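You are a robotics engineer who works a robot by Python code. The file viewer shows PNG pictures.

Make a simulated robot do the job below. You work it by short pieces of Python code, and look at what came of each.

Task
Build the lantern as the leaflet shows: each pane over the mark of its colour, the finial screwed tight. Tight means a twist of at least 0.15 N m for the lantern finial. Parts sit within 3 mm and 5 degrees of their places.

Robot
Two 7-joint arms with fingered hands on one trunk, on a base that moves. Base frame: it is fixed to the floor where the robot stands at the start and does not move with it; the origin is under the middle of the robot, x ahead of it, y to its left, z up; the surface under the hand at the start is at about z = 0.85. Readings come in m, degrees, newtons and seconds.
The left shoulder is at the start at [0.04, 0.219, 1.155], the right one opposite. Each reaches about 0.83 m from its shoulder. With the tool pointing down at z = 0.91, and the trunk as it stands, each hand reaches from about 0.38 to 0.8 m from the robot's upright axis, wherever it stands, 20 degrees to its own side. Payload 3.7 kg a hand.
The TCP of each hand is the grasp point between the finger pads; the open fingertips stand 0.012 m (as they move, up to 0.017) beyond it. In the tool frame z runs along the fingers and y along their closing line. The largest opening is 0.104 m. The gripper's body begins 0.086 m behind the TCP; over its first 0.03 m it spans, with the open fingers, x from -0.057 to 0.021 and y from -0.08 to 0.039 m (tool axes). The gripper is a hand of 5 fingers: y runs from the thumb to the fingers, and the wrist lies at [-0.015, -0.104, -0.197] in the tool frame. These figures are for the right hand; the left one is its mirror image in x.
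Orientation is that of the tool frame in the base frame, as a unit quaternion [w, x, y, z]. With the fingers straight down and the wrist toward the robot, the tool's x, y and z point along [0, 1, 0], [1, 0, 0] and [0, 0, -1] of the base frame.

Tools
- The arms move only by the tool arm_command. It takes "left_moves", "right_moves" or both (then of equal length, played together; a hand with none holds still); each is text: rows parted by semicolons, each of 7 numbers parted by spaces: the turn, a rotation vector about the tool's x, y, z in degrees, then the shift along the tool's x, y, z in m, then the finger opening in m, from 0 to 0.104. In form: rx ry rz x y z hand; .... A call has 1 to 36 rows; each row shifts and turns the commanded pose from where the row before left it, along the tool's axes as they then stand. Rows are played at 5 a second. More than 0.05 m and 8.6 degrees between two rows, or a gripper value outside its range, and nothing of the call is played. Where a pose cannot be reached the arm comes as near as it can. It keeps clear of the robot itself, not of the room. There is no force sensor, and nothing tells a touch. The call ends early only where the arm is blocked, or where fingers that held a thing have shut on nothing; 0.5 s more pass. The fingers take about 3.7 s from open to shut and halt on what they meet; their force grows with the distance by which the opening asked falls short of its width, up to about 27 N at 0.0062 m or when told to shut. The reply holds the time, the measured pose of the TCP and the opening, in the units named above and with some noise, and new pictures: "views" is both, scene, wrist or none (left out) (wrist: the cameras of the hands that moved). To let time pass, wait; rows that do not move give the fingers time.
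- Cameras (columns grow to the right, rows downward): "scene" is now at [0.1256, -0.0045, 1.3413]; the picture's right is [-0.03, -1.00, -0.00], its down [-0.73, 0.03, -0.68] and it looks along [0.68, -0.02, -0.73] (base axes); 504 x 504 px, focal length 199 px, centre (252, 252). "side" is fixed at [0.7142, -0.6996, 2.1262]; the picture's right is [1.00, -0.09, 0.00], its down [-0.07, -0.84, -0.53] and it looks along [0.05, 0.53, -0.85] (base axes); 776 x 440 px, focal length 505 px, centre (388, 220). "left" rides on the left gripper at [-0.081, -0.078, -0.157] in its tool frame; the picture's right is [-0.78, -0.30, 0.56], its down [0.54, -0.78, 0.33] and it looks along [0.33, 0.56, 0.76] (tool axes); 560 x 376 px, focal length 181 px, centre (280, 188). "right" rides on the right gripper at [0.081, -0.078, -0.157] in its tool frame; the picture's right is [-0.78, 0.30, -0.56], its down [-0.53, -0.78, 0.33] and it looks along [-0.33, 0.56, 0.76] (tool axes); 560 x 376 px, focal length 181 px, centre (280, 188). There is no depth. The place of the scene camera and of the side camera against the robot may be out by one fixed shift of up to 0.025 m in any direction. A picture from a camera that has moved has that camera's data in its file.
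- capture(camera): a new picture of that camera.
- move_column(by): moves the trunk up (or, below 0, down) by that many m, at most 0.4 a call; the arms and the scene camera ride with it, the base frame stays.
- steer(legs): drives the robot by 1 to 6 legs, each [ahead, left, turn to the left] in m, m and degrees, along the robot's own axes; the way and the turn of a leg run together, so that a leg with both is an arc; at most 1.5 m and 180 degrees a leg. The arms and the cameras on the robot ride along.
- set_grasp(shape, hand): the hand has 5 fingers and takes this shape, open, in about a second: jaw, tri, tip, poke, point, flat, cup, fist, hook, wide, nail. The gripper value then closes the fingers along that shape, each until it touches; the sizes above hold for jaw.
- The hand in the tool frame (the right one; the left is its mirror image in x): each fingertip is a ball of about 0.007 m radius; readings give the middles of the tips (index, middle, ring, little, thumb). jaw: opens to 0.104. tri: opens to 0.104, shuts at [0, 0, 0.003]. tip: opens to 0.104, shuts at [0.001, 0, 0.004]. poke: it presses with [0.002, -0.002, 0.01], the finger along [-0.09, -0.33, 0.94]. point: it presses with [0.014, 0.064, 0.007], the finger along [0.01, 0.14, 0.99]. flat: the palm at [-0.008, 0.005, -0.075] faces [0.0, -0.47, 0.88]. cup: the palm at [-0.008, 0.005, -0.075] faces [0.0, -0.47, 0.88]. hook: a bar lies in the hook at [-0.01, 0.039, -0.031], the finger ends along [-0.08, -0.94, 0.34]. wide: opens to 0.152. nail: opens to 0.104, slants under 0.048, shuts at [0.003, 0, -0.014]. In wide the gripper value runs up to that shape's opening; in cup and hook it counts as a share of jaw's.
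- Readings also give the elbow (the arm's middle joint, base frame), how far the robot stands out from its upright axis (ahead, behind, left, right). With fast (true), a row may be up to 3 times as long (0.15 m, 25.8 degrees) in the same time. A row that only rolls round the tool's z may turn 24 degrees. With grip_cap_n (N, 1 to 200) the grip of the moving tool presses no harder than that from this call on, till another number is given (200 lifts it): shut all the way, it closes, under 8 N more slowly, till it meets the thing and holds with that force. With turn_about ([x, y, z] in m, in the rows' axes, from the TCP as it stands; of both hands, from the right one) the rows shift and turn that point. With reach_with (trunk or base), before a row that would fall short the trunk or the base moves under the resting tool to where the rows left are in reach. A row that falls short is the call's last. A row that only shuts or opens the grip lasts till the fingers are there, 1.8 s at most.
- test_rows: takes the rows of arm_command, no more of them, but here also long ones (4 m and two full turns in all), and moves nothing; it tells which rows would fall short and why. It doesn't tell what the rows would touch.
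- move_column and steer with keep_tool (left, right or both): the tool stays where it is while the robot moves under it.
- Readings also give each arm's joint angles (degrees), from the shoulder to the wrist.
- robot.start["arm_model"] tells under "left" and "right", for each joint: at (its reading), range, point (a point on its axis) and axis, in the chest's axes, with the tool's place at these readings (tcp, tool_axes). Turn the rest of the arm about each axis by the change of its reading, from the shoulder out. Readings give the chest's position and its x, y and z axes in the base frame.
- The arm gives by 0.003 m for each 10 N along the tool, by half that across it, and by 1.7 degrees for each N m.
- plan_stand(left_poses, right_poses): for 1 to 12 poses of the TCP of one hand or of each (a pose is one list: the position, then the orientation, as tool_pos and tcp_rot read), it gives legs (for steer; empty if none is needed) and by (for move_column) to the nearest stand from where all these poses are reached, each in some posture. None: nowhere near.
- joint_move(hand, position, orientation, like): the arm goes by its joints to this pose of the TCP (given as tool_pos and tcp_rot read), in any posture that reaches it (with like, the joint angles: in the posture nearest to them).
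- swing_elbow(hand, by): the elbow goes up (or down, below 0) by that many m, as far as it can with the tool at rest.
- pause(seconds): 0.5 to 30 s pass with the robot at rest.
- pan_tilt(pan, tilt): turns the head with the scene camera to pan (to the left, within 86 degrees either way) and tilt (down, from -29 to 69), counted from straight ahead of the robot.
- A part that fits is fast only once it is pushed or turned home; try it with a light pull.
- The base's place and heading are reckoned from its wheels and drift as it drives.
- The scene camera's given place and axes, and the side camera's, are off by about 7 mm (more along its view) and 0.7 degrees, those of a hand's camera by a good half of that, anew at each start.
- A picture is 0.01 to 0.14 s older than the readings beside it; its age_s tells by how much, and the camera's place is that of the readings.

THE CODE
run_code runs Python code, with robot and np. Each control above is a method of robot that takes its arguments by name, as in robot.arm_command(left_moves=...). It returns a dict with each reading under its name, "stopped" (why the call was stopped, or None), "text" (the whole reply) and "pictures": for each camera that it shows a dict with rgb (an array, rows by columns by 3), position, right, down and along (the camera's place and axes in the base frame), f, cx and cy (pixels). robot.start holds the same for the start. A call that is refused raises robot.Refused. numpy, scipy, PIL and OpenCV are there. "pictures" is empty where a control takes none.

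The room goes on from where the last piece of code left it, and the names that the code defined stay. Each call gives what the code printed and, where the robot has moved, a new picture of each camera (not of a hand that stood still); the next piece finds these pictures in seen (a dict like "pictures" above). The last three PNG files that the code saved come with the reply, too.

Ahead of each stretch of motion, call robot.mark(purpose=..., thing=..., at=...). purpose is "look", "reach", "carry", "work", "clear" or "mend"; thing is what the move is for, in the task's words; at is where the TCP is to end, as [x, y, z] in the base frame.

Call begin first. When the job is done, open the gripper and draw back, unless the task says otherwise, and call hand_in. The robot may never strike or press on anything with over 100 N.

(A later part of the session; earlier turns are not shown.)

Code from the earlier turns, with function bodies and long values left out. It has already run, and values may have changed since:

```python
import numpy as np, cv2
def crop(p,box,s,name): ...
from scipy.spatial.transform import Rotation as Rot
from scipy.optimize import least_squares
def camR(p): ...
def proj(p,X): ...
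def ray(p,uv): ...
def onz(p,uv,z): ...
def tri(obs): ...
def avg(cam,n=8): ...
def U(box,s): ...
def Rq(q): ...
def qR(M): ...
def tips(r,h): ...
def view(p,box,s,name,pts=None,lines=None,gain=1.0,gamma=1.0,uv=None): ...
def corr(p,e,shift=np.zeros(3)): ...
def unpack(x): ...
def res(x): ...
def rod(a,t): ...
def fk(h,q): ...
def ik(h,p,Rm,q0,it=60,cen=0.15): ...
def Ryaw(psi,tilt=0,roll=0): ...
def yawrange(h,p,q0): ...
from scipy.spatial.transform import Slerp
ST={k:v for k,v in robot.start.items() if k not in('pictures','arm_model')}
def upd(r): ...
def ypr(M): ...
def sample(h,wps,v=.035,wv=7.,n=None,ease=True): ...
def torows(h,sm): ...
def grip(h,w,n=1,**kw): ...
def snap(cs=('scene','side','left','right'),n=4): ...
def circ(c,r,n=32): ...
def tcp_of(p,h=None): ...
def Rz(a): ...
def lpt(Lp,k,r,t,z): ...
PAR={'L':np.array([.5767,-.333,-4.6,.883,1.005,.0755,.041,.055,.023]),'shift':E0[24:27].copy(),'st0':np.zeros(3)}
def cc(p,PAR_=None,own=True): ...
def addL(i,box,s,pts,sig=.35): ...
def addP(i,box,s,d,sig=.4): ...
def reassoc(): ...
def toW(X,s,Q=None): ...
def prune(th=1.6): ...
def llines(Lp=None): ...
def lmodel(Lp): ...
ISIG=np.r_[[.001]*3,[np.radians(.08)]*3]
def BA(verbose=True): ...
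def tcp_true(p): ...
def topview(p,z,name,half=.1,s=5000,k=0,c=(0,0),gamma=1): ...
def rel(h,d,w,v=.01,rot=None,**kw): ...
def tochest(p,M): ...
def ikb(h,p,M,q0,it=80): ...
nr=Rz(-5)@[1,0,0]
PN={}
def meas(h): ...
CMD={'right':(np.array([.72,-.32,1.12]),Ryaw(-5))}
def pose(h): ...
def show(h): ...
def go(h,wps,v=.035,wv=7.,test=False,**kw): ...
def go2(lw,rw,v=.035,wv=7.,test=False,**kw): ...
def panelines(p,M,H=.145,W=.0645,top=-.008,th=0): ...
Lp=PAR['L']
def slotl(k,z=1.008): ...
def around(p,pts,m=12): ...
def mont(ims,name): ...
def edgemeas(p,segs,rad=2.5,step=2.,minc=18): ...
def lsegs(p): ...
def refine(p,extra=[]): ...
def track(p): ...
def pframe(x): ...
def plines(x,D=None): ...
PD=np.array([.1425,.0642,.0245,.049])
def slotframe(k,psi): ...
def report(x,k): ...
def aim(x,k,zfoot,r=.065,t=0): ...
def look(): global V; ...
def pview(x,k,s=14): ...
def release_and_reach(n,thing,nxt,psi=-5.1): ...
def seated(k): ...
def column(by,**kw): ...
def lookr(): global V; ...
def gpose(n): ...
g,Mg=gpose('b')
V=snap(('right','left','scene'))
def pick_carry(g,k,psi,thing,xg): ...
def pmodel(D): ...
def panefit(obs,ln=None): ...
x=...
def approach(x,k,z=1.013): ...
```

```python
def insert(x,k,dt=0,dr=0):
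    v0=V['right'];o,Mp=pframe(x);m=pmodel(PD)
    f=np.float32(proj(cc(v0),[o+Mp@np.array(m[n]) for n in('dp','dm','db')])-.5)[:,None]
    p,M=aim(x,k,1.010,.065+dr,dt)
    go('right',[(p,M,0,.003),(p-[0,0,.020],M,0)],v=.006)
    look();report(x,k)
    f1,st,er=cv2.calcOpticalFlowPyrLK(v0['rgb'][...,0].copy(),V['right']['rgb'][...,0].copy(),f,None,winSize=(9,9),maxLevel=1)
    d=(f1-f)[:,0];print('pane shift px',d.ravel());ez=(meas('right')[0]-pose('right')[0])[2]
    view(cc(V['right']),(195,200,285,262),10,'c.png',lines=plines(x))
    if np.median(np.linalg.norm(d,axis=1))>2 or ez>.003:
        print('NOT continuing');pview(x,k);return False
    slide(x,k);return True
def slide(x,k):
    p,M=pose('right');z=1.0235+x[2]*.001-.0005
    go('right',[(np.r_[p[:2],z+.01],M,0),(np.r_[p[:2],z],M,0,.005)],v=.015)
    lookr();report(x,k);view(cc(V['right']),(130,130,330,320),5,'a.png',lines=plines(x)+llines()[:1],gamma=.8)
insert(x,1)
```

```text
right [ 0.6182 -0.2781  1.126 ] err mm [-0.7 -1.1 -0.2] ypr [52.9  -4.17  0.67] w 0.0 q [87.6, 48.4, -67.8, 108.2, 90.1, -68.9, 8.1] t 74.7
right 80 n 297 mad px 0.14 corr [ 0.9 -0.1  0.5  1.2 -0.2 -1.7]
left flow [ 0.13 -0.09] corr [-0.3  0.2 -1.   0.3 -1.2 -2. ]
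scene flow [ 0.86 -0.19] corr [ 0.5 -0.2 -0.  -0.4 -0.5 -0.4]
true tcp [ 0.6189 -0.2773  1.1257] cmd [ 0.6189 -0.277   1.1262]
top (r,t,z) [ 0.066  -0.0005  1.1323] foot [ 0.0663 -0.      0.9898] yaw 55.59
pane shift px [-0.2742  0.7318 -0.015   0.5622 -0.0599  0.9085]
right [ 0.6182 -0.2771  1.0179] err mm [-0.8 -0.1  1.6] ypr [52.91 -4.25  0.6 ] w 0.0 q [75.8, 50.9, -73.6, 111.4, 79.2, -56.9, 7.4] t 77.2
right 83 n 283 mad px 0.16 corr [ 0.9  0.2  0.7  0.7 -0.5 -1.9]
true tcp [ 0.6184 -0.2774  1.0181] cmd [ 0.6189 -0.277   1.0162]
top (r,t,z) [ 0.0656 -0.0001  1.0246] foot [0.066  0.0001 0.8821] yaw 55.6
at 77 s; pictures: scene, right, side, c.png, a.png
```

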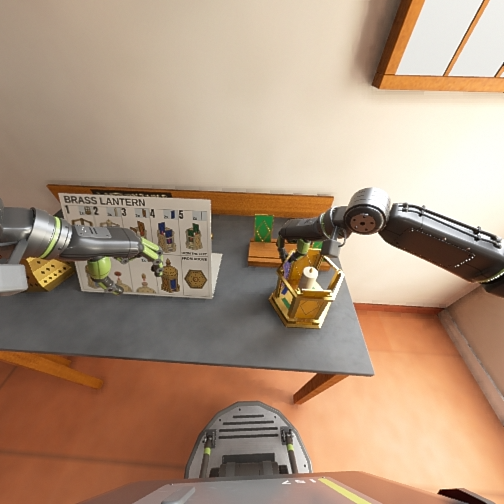

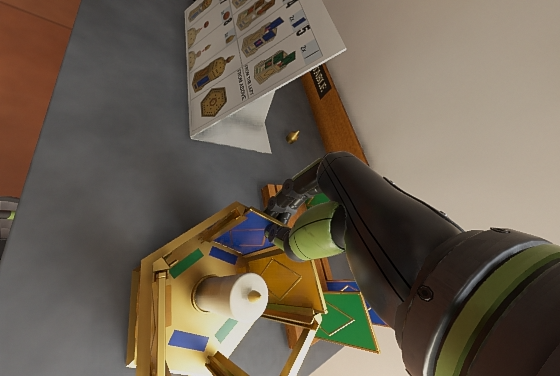

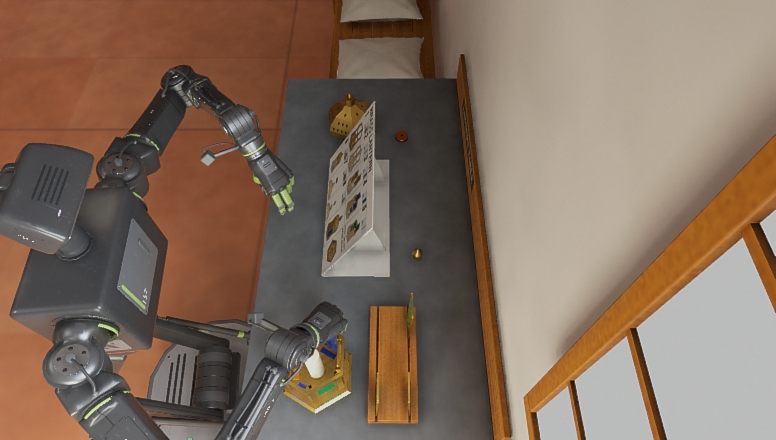

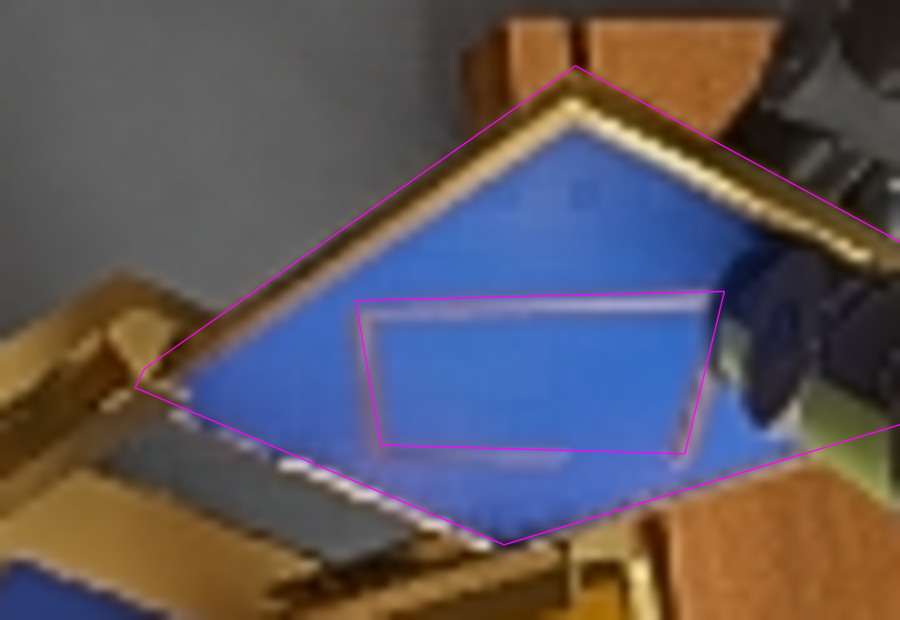

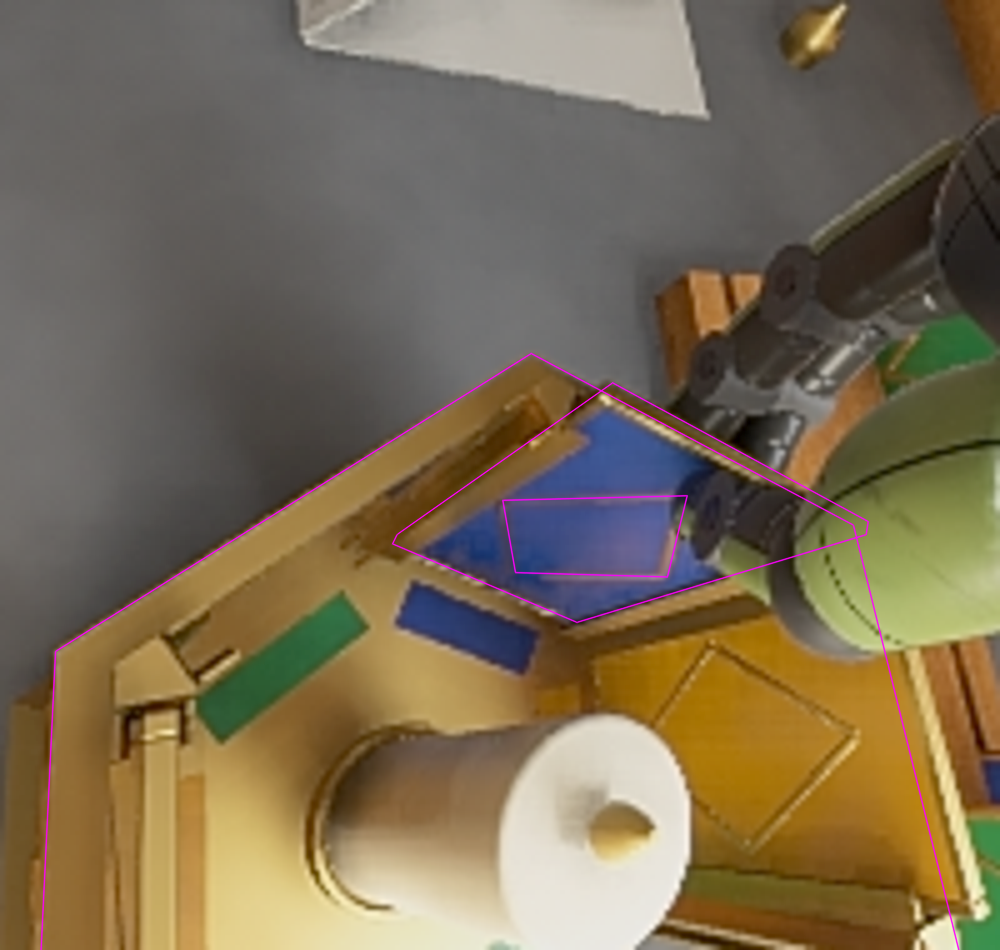

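```python
def gpose(n):
    c=(PAR['p'+n+'L']+PAR['p'+n+'R'])/2;sg=np.sign((c-PN[n])@nr);g=c+(.001-sg*.0015)*nr;g[2]=.997
    return g,Ryaw(-5.1,1.8*sg-2.5)
def release_and_reach(n,thing,nxt):
    robot.mark(purpose='clear',thing=thing,at=[float(a) for a in pose('right')[0]+[0,0,.04]])
    grip('right',.026,1);p,M=pose('right');g,Mg=gpose(n)
    robot.mark(purpose='reach',thing=nxt,at=[float(a) for a in g])
    go('right',[(p+[0,0,.038],M,.026,.02),(np.r_[g[:2]*.85+p[:2]*.15,1.06],Mg,.026),(g+[0,0,.035],Mg,.026,.025),(g,Mg,.026,.012)],v=.035)
    global V
    V=snap(('right','left','scene'));track(V['left']);track(V['scene'])
    mont([view(cc(V['right']),(190,140,350,300),4,None,np.r_[[PAR['p'+n+'L'],PAR['p'+n+'R']],tips(ST,'right')],gamma=.7),view(cc(V['left']),(270,0,390,135),5,None,lines=sum([seated(k) for k in DONE],[]))],'a.png')
    return g
DONE=[0,3,1]
g=release_and_reach('b2','blue pane','blue pane')
```

```text
right [ 0.6178 -0.2779  1.0177] err mm [-1.1 -0.9  1.5] ypr [52.9  -4.23  0.65] w 0.0262 q [75.7, 51.0, -73.6, 111.4, 79.2, -56.9, 7.3] t 78.7
[[0.0095, 0.02, 0.0037], [-0.009, 0.0196, 0.0042], [-0.0255, -0.007, -0.0568], [-0.0361, -0.0091, -0.0632], [0.0003, -0.0211, 0.0034]]
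right [ 0.7975 -0.4237  0.9964] err mm [-0.4 -0.4 -0.6] ypr [-4.9  -4.1  -0.08] w 0.0262 q [79.8, 42.0, -78.6, 78.8, 52.5, -62.9, 47.7] t 82.6
left flow [0.07 0.07] corr [-0.1  0.2 -0.1  0.9 -0.7 -1. ]
scene flow [ 0.97 -0.38] corr [ 0.3 -0.2 -0.5 -0.1 -0.8 -0.2]
at 83 s; pictures: scene, right, side, a.png
```

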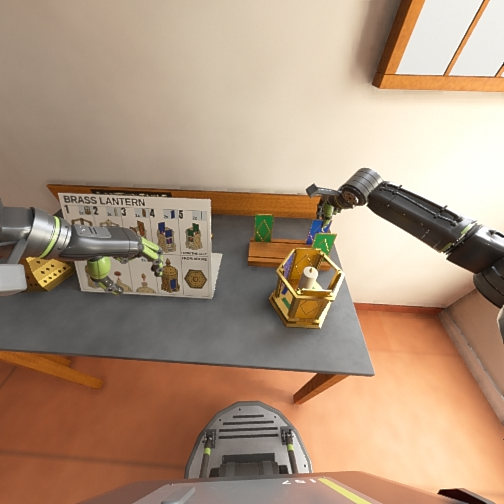

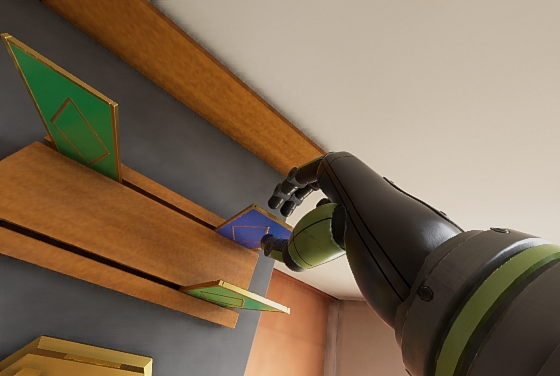

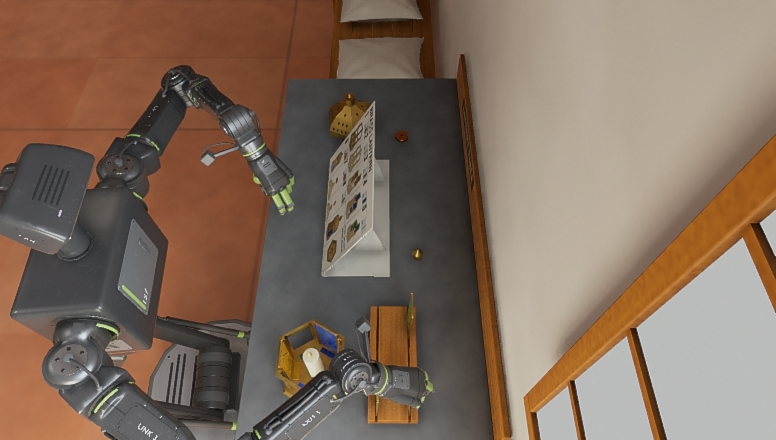

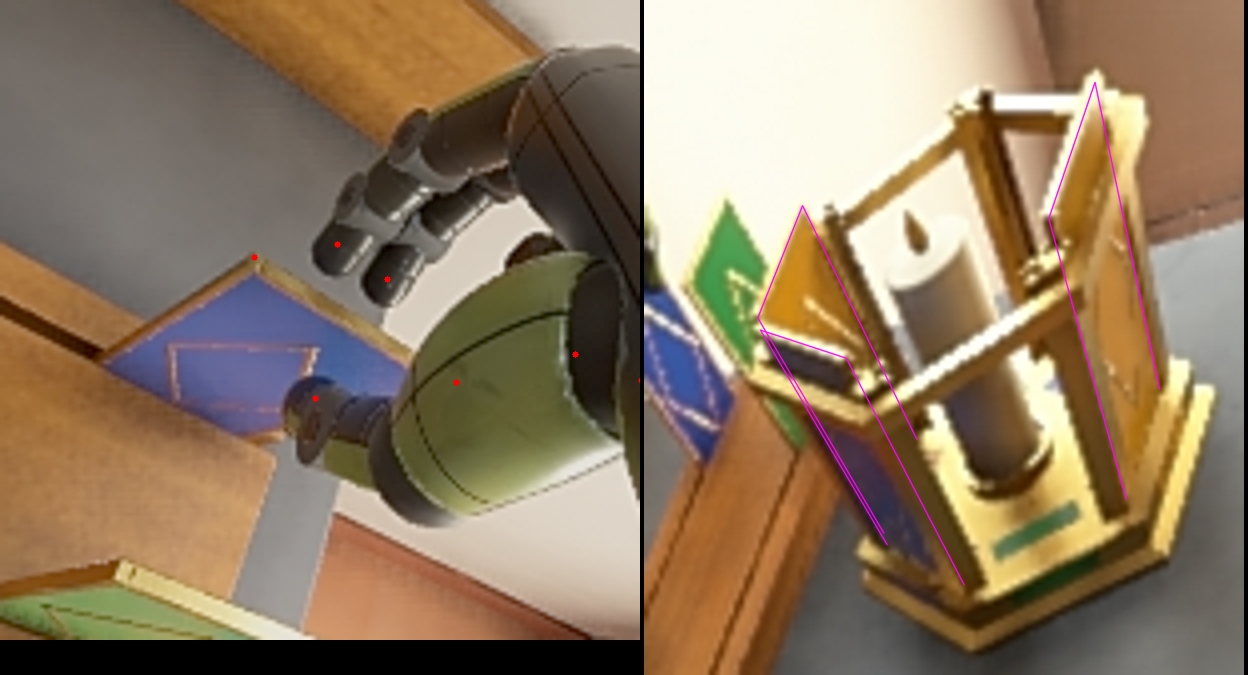

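```python
x=np.array([0,-2,-6.6,3.,0,0])
pick_carry(g,4,56,'blue pane',x);report(x,4);pview(x,4)
```

```text
right [ 0.7971 -0.4242  0.9966] err mm [-0.8 -1.  -0.4] ypr [-4.88 -4.1  -0.06] w 0.0001 q [79.8, 42.1, -78.5, 79.2, 52.4, -63.1, 47.9] t 84.8
[[0.0066, 0.0049, 0.0048], [-0.0074, 0.0049, 0.0045], [-0.0257, -0.0072, -0.063], [-0.0355, -0.0068, -0.0676], [-0.0005, -0.0085, 0.0024]]
right [ 0.5422 -0.3863  1.1661] err mm [-1.4 -0.9  0.1] ypr [55.34 -2.81  0.25] w 0.0001 q [87.4, 68.9, -57.1, 117.0, 106.5, -77.5, -3.2] t 88.9
right 89 n 99 mad px 0.11 corr [ 0.3 -0.8  2.   0.4  0.5 -0.4]
left flow [0.11 0.02] corr [-0.3  0.3 -1.6  1.4 -1.1 -1.1]
scene flow [ 0.81 -0.51] corr [ 0.5 -0.1 -0.1  0.  -0.8 -0.9]
true tcp [ 0.5435 -0.3845  1.1648] cmd [ 0.5436 -0.3855  1.166 ]
top (r,t,z) [ 0.0643 -0.0006  1.1713] foot [ 0.0647 -0.0012  1.0288] yaw 55.38
left [292, 0, 372, 33]
scene [320, 213, 378, 303]
at 89 s; pictures: scene, right, side, a.png, b.png
```

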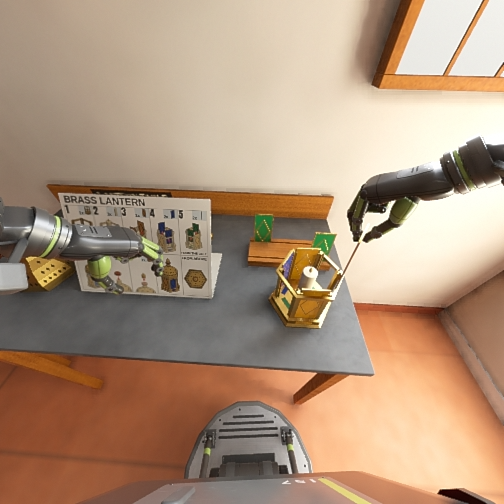

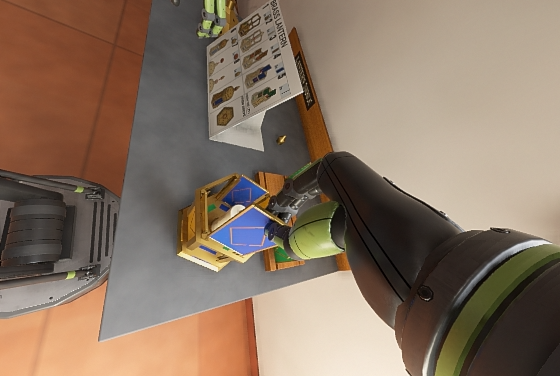

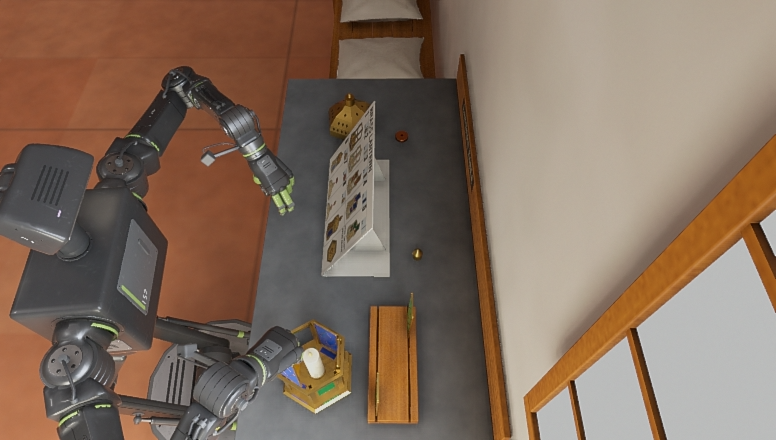

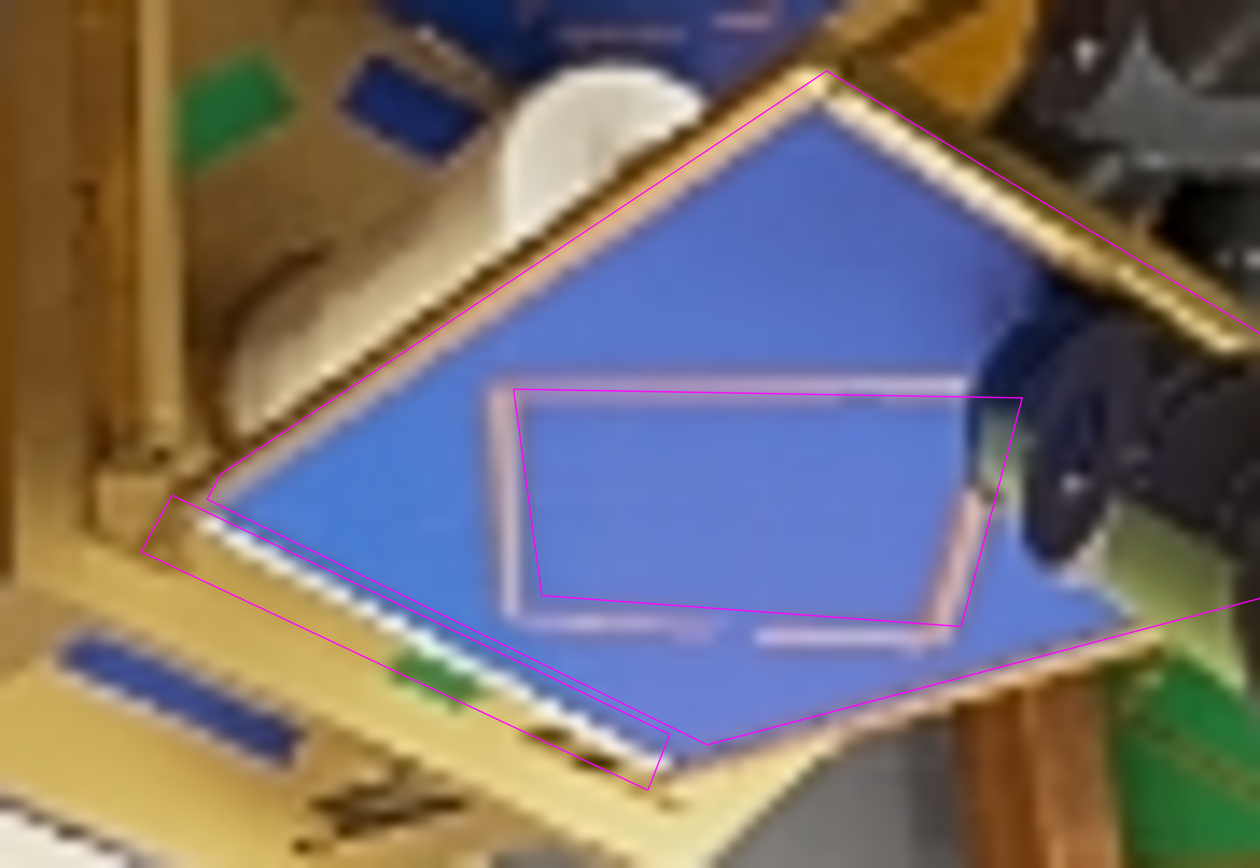

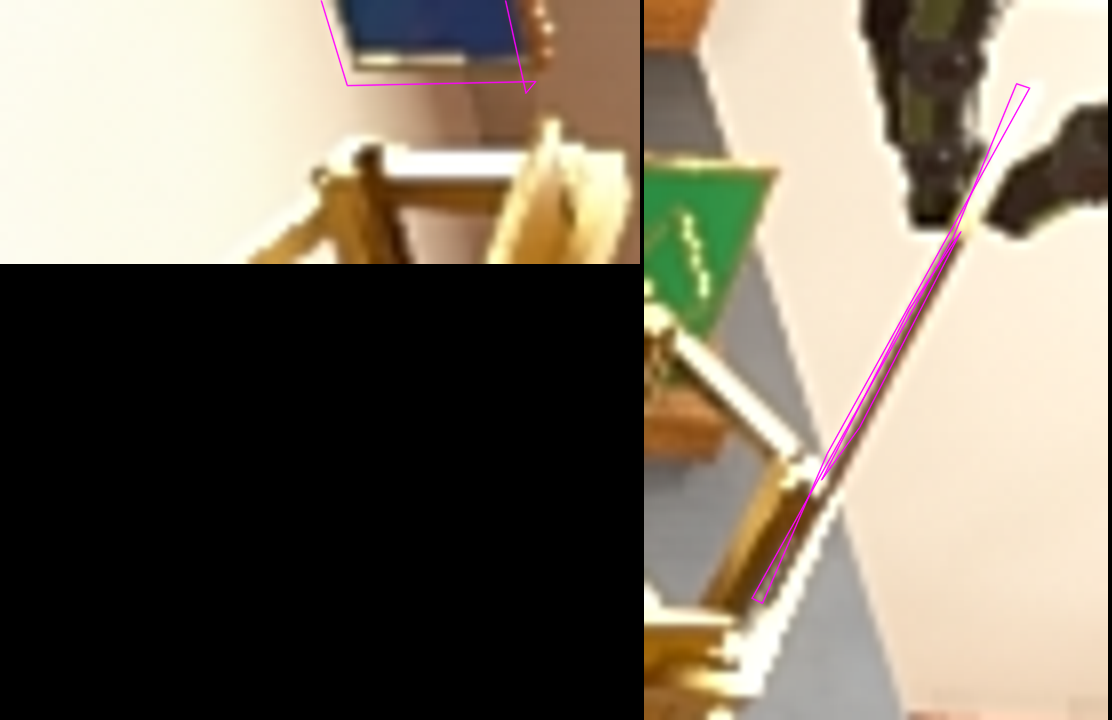

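```python
def refine(p,extra=[],usecmd=True):
    key='i%d'%p['id'];PAR[key]=np.zeros(6);h=p['cam'];x0=np.zeros(6);sg=np.ones(6)
    if usecmd and h in CMD:
        a,_=tcp_of(p);b=.5*(CMD[h][0]+[-.0004,-.0005,0])+.25*a+.25*np.array(p['st'][h+'_tool_pos'])
        x0[:3]=camR(p)@(b-a)/ISIG[:3];sg[:3]=.6;PAR[key]=x0*ISIG
    for rad in(2.,1.5):
        q=cc(p);E=edgemeas(q,lsegs(q)+extra,rad);X,u,nn=[np.array(a) for a in zip(*E)]
        def res(x):
            PAR[key]=x*ISIG;e=((proj(cc(p),X)-u)*nn).sum(1)
            return np.r_[np.sign(e)*np.sqrt(np.log1p((e/.5)**2))*.5/.8,(x-x0)/sg]
        s=least_squares(res,PAR[key]/ISIG);res(s.x)
    print(p['cam'],p['id'],'n',len(E),'mad px',round(np.median(np.abs(s.fun[:-6]))*.8,2),'corr',np.round(PAR[key]*1000,1))
    return u
u=refine(V['right']);print(tcp_true(V['right'])[0])
x=panefit([('right',(195,200),14,dict(dp=(492,384),dm=(935,640),db=(512,620),tp=(815,62),bp=(178,515),bm=(668,783))),
('left',(292,0),8,dict(Bp=(535,72),Bm=(355,70)))],dict(top=(1225,325),edge=(1150,640)))
report(x,4);pview(x,4);view(cc(V['right']),(170,165,285,280),8,'c.png',lines=llines()[:7],uv=u);
```

```text
right 89 n 97 mad px 0.13 corr [ 0.7 -0.3  0.5  1.3  0.3  0.2]
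[ 0.5429 -0.3853  1.166 ]
pane in tool [ 1.14 -1.41 -6.55  4.88  0.3   2.17] +- [0.37 0.41 0.58 0.22 0.2  0.45] res [ 0.4  0.8  0.4  1.2  0.  -0.6  0.2 -0.8 -0.3 -0.2  1.1 -0.3  1.9  0.   1.2  0.1 -0.6  0.6  0.6 -0.2  0.4  0.6  0.1  0.7]
top (r,t,z) [ 0.0646 -0.0018  1.1725] foot [ 0.0696 -0.0035  1.0301] yaw 53.24
left [293, 0, 372, 33]
scene [320, 213, 379, 303]
at 89 s; pictures: a.png, b.png, c.png
```

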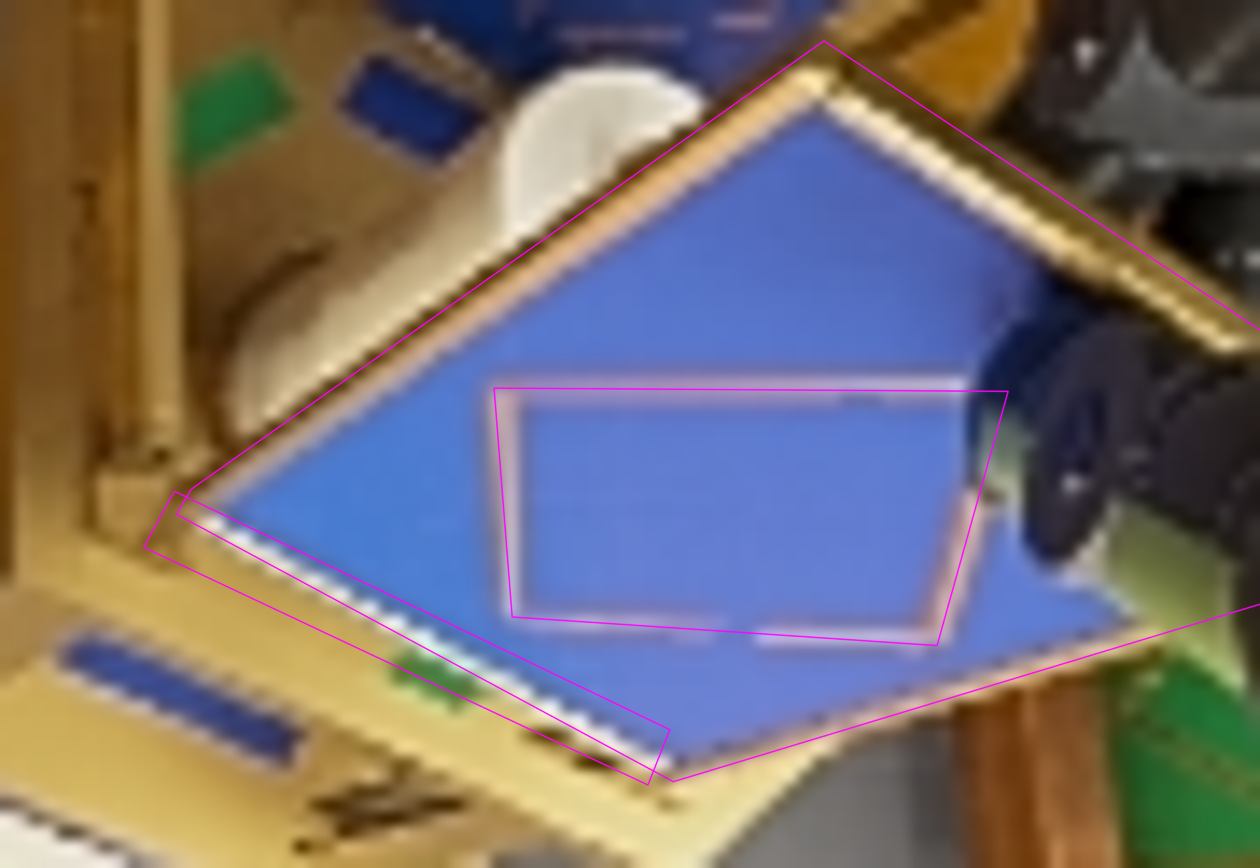

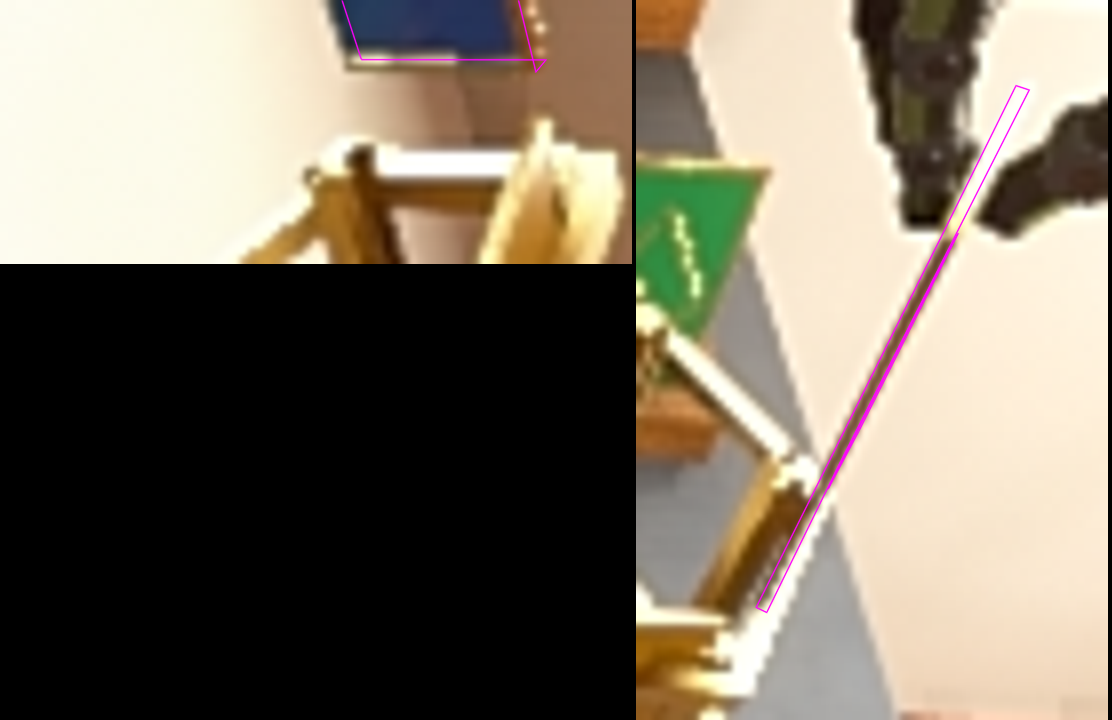

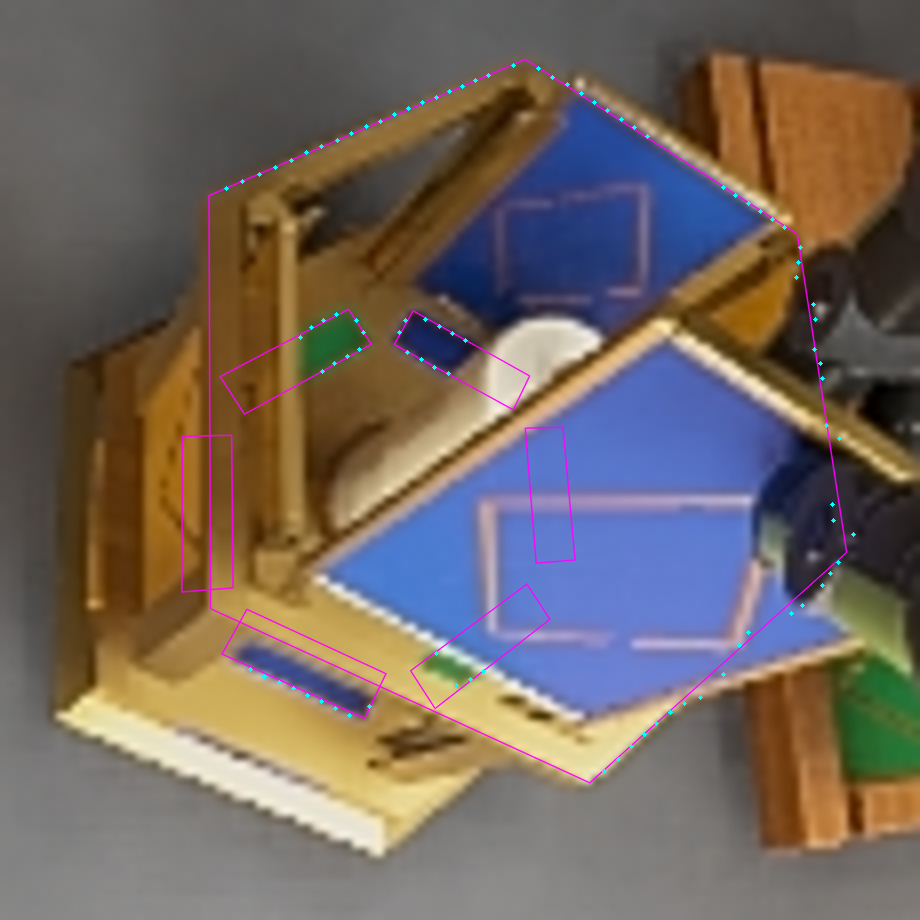

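```python
approach(x,4)
```

```text
[ 0.545  -0.3866  1.1491] [58.2394 -4.9912 -0.6687]
every row is in reach
right [ 0.5436 -0.3867  1.1509] err mm [-1.4 -0.1  1.8] ypr [58.06 -4.87 -0.65] w 0.0001 q [83.8, 71.2, -57.0, 118.2, 107.1, -73.2, -8.3] t 90.3
right 92 n 103 mad px 0.15 corr [-0.4  0.5  1.1  0.5  0.1  0.1]
left flow [0.08 0.08] corr [-0.5  0.4 -1.2  1.6 -0.8 -0.8]
scene flow [ 0.78 -0.56] corr [ 0.5 -0.1  0.  -0.1 -0.7 -0.7]
true tcp [ 0.5442 -0.3865  1.1498] cmd [ 0.545  -0.3866  1.1491]
top (r,t,z) [ 0.0652 -0.0001  1.1562] foot [0.0651 0.0006 1.0137] yaw 55.86
left [296, 0, 372, 34]
scene [320, 219, 375, 303]
at 90 s; pictures: scene, right, side, a.png, b.png
```

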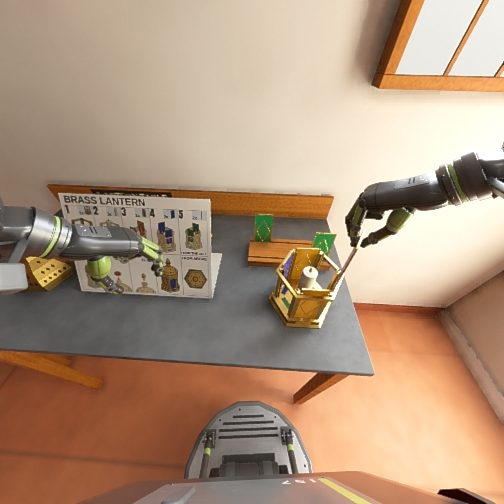

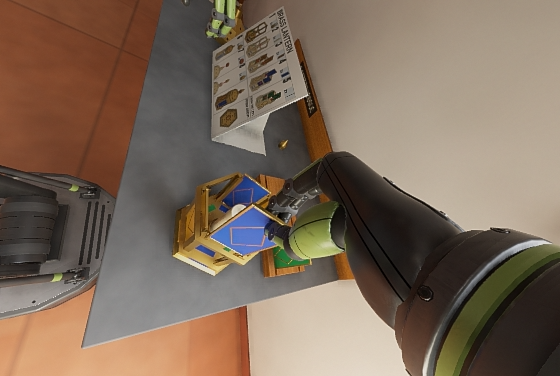

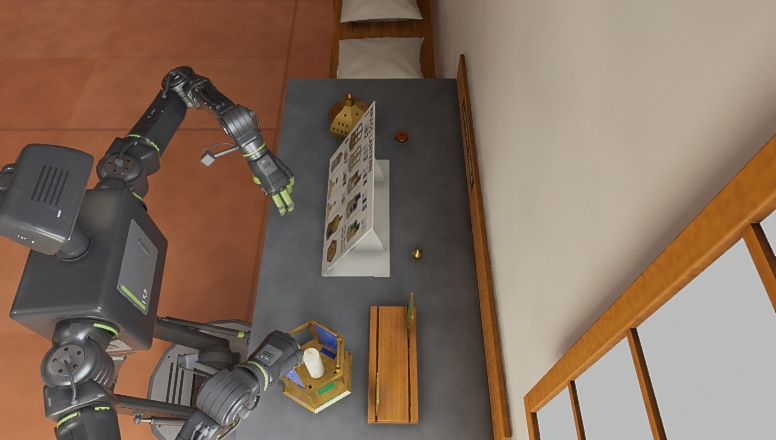

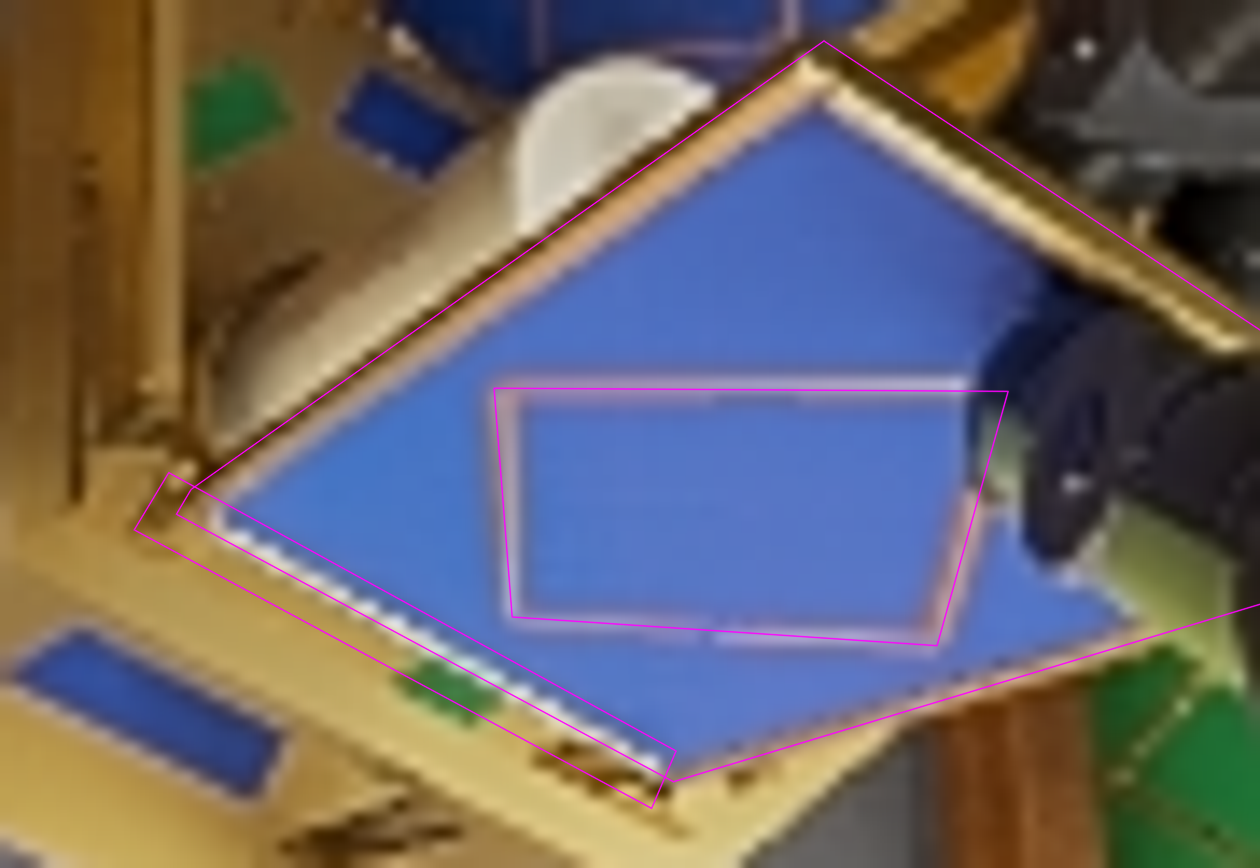

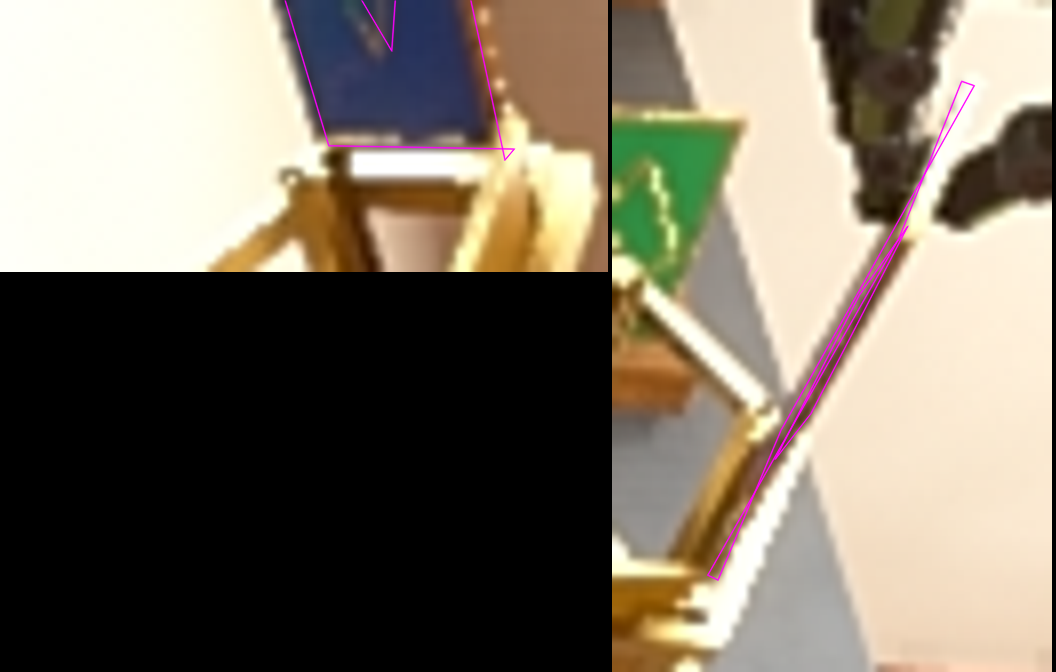

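```python
insert(x,4)
```

```text
right [ 0.5447 -0.3862  1.1262] err mm [-0.4  0.2  0.8] ypr [57.95 -5.2  -0.39] w 0.0001 q [80.1, 72.7, -58.0, 119.7, 105.6, -69.3, -9.8] t 91.9
right 95 n 98 mad px 0.15 corr [0.3 1.  0.7 0.7 0.  0.3]
left flow [0.04 0.16] corr [-0.7  0.8 -1.1  2.4 -0.3 -1. ]
scene flow [ 0.82 -0.61] corr [ 0.3 -0.3  0.  -0.2 -0.6 -0.2]
true tcp [ 0.5448 -0.3861  1.1258] cmd [ 0.5452 -0.3864  1.1254]
top (r,t,z) [0.0646 0.0002 1.1322] foot [0.0637 0.0001 0.9897] yaw 55.77
pane shift px [-0.0925  0.2654 -0.2348  0.7291 -0.1548  0.9301]
right [ 0.5442 -0.3878  1.0173] err mm [-1.  -1.4  0.8] ypr [57.93 -5.16 -0.36] w 0.0001 q [68.4, 76.4, -67.7, 123.0, 96.2, -52.5, -15.1] t 94.6
right 98 n 46 mad px 0.22 corr [ 0.6 -1.5  1.1  1.7 -0.2  0.3]
true tcp [ 0.5441 -0.386   1.0174] cmd [ 0.5452 -0.3864  1.0164]
top (r,t,z) [ 0.0648 -0.0004  1.0238] foot [ 0.0639 -0.0006  0.8813] yaw 55.8
at 95 s; pictures: scene, right, side, c.png, a.png
```

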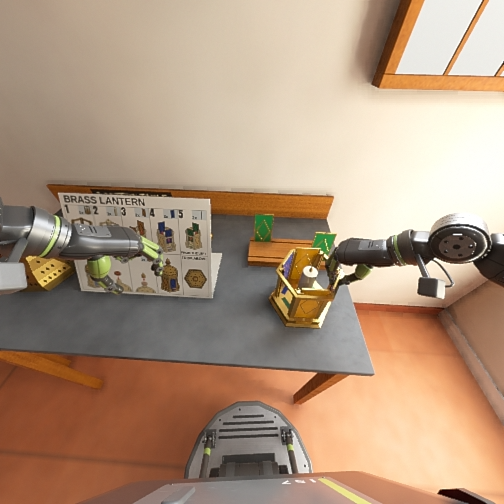

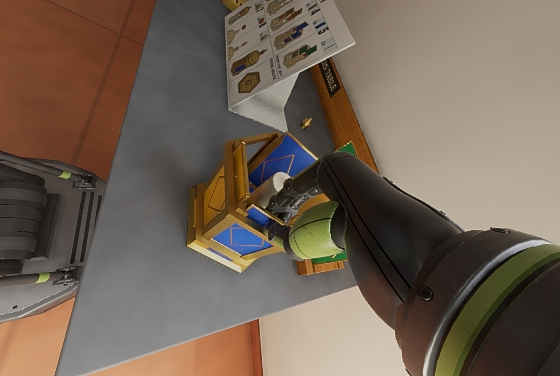

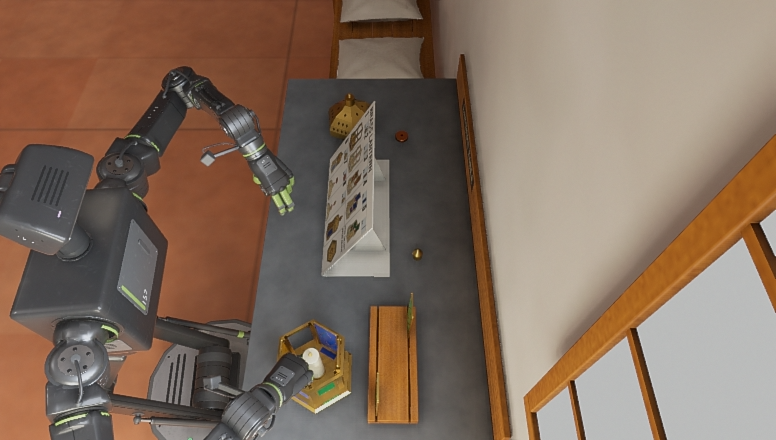

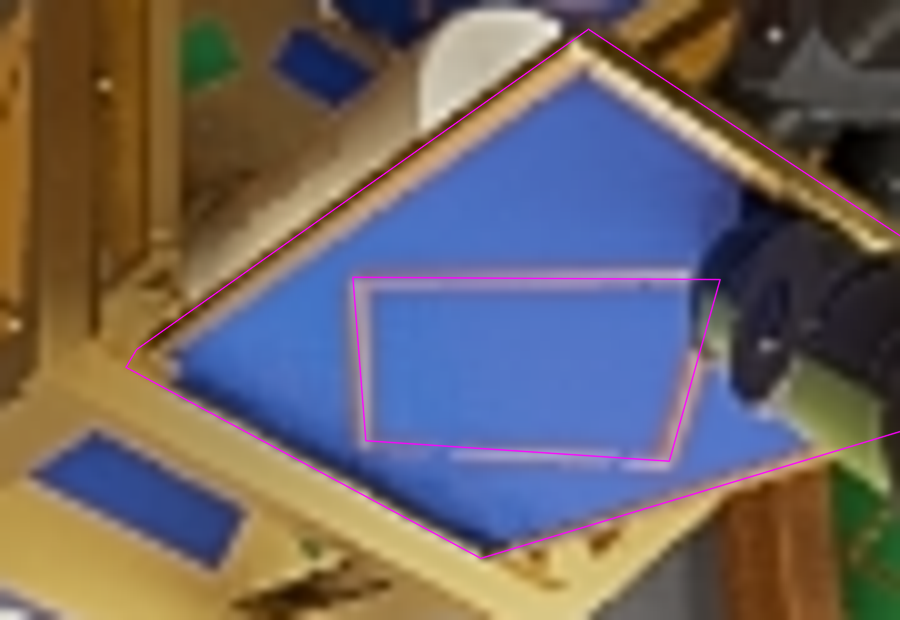

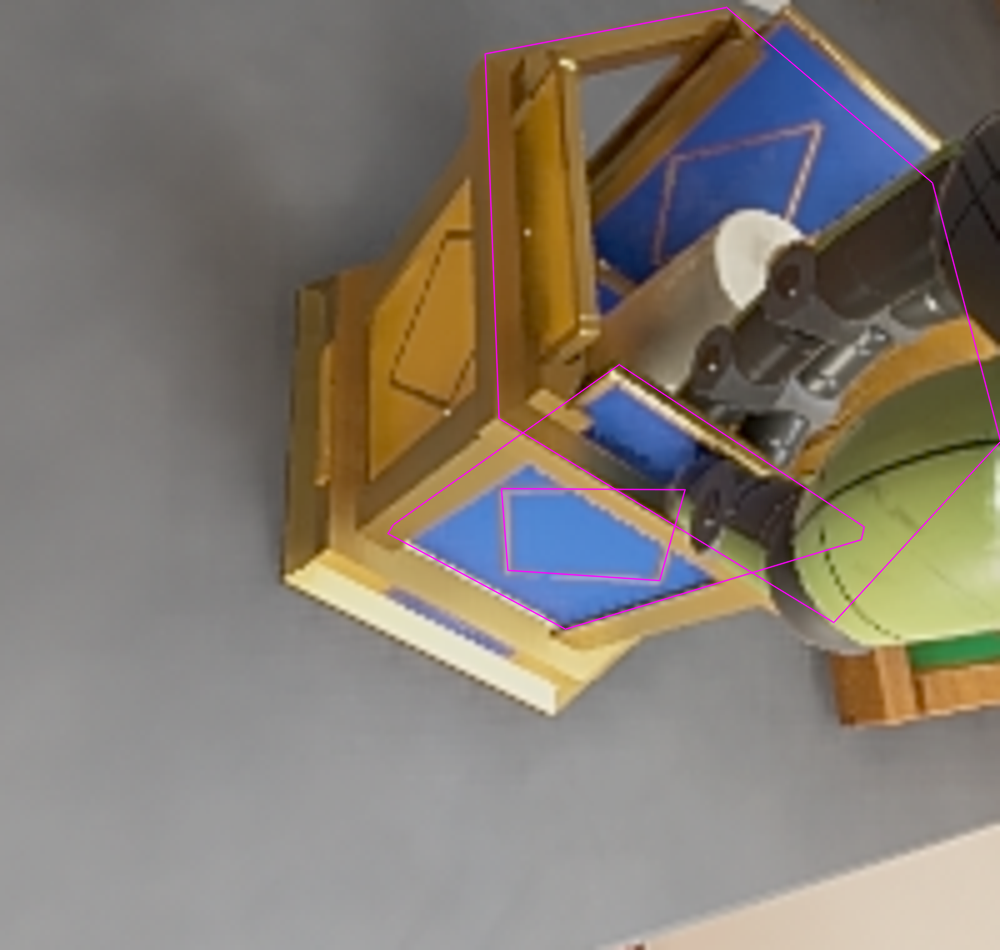

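```python
DONE=[0,3,1,4]
g=release_and_reach('g2','blue pane','green pane')
for k,psi in[(5,-64),(2,-64),(2,116),(5,116)]:
    print(k,psi,go('right',[(lpt(Lp,k,.065,0,1.178),Ryaw(psi,-5),.03),(lpt(Lp,k,.065,0,1.012),Ryaw(psi,-5),.03)],v=.05,wv=8.5,test=True).split('\n')[0])
```

```text
right [ 0.5442 -0.3869  1.0162] err mm [-0.9 -0.5 -0.3] ypr [57.93 -5.25 -0.34] w 0.0267 q [68.3, 76.2, -67.7, 123.0, 96.0, -52.5, -14.9] t 96.7
[[0.0088, 0.0198, 0.0036], [-0.0081, 0.0199, 0.0038], [-0.0244, -0.0071, -0.056], [-0.036, -0.008, -0.0612], [-0.0011, -0.0209, 0.0027]]
right [ 0.7249 -0.4178  0.9977] err mm [-1.4 -0.2  0.7] ypr [-5.18 -0.56 -0.21] w 0.0267 q [76.1, 49.4, -74.1, 96.4, 51.8, -72.7, 53.8] t 100.6
left flow [0.06 0.  ] corr [-0.3  0.3 -1.1  1.6 -0.9 -0.9]
scene flow [ 1.12 -0.61] corr [ 0.2 -0.1 -0.2 -0.1 -0.6 -1.2]
5 -64 every row is in reach
2 -64 every row is in reach
2 116 every row is in reach
5 116 every row is in reach
at 101 s; pictures: scene, right, side, a.png
```

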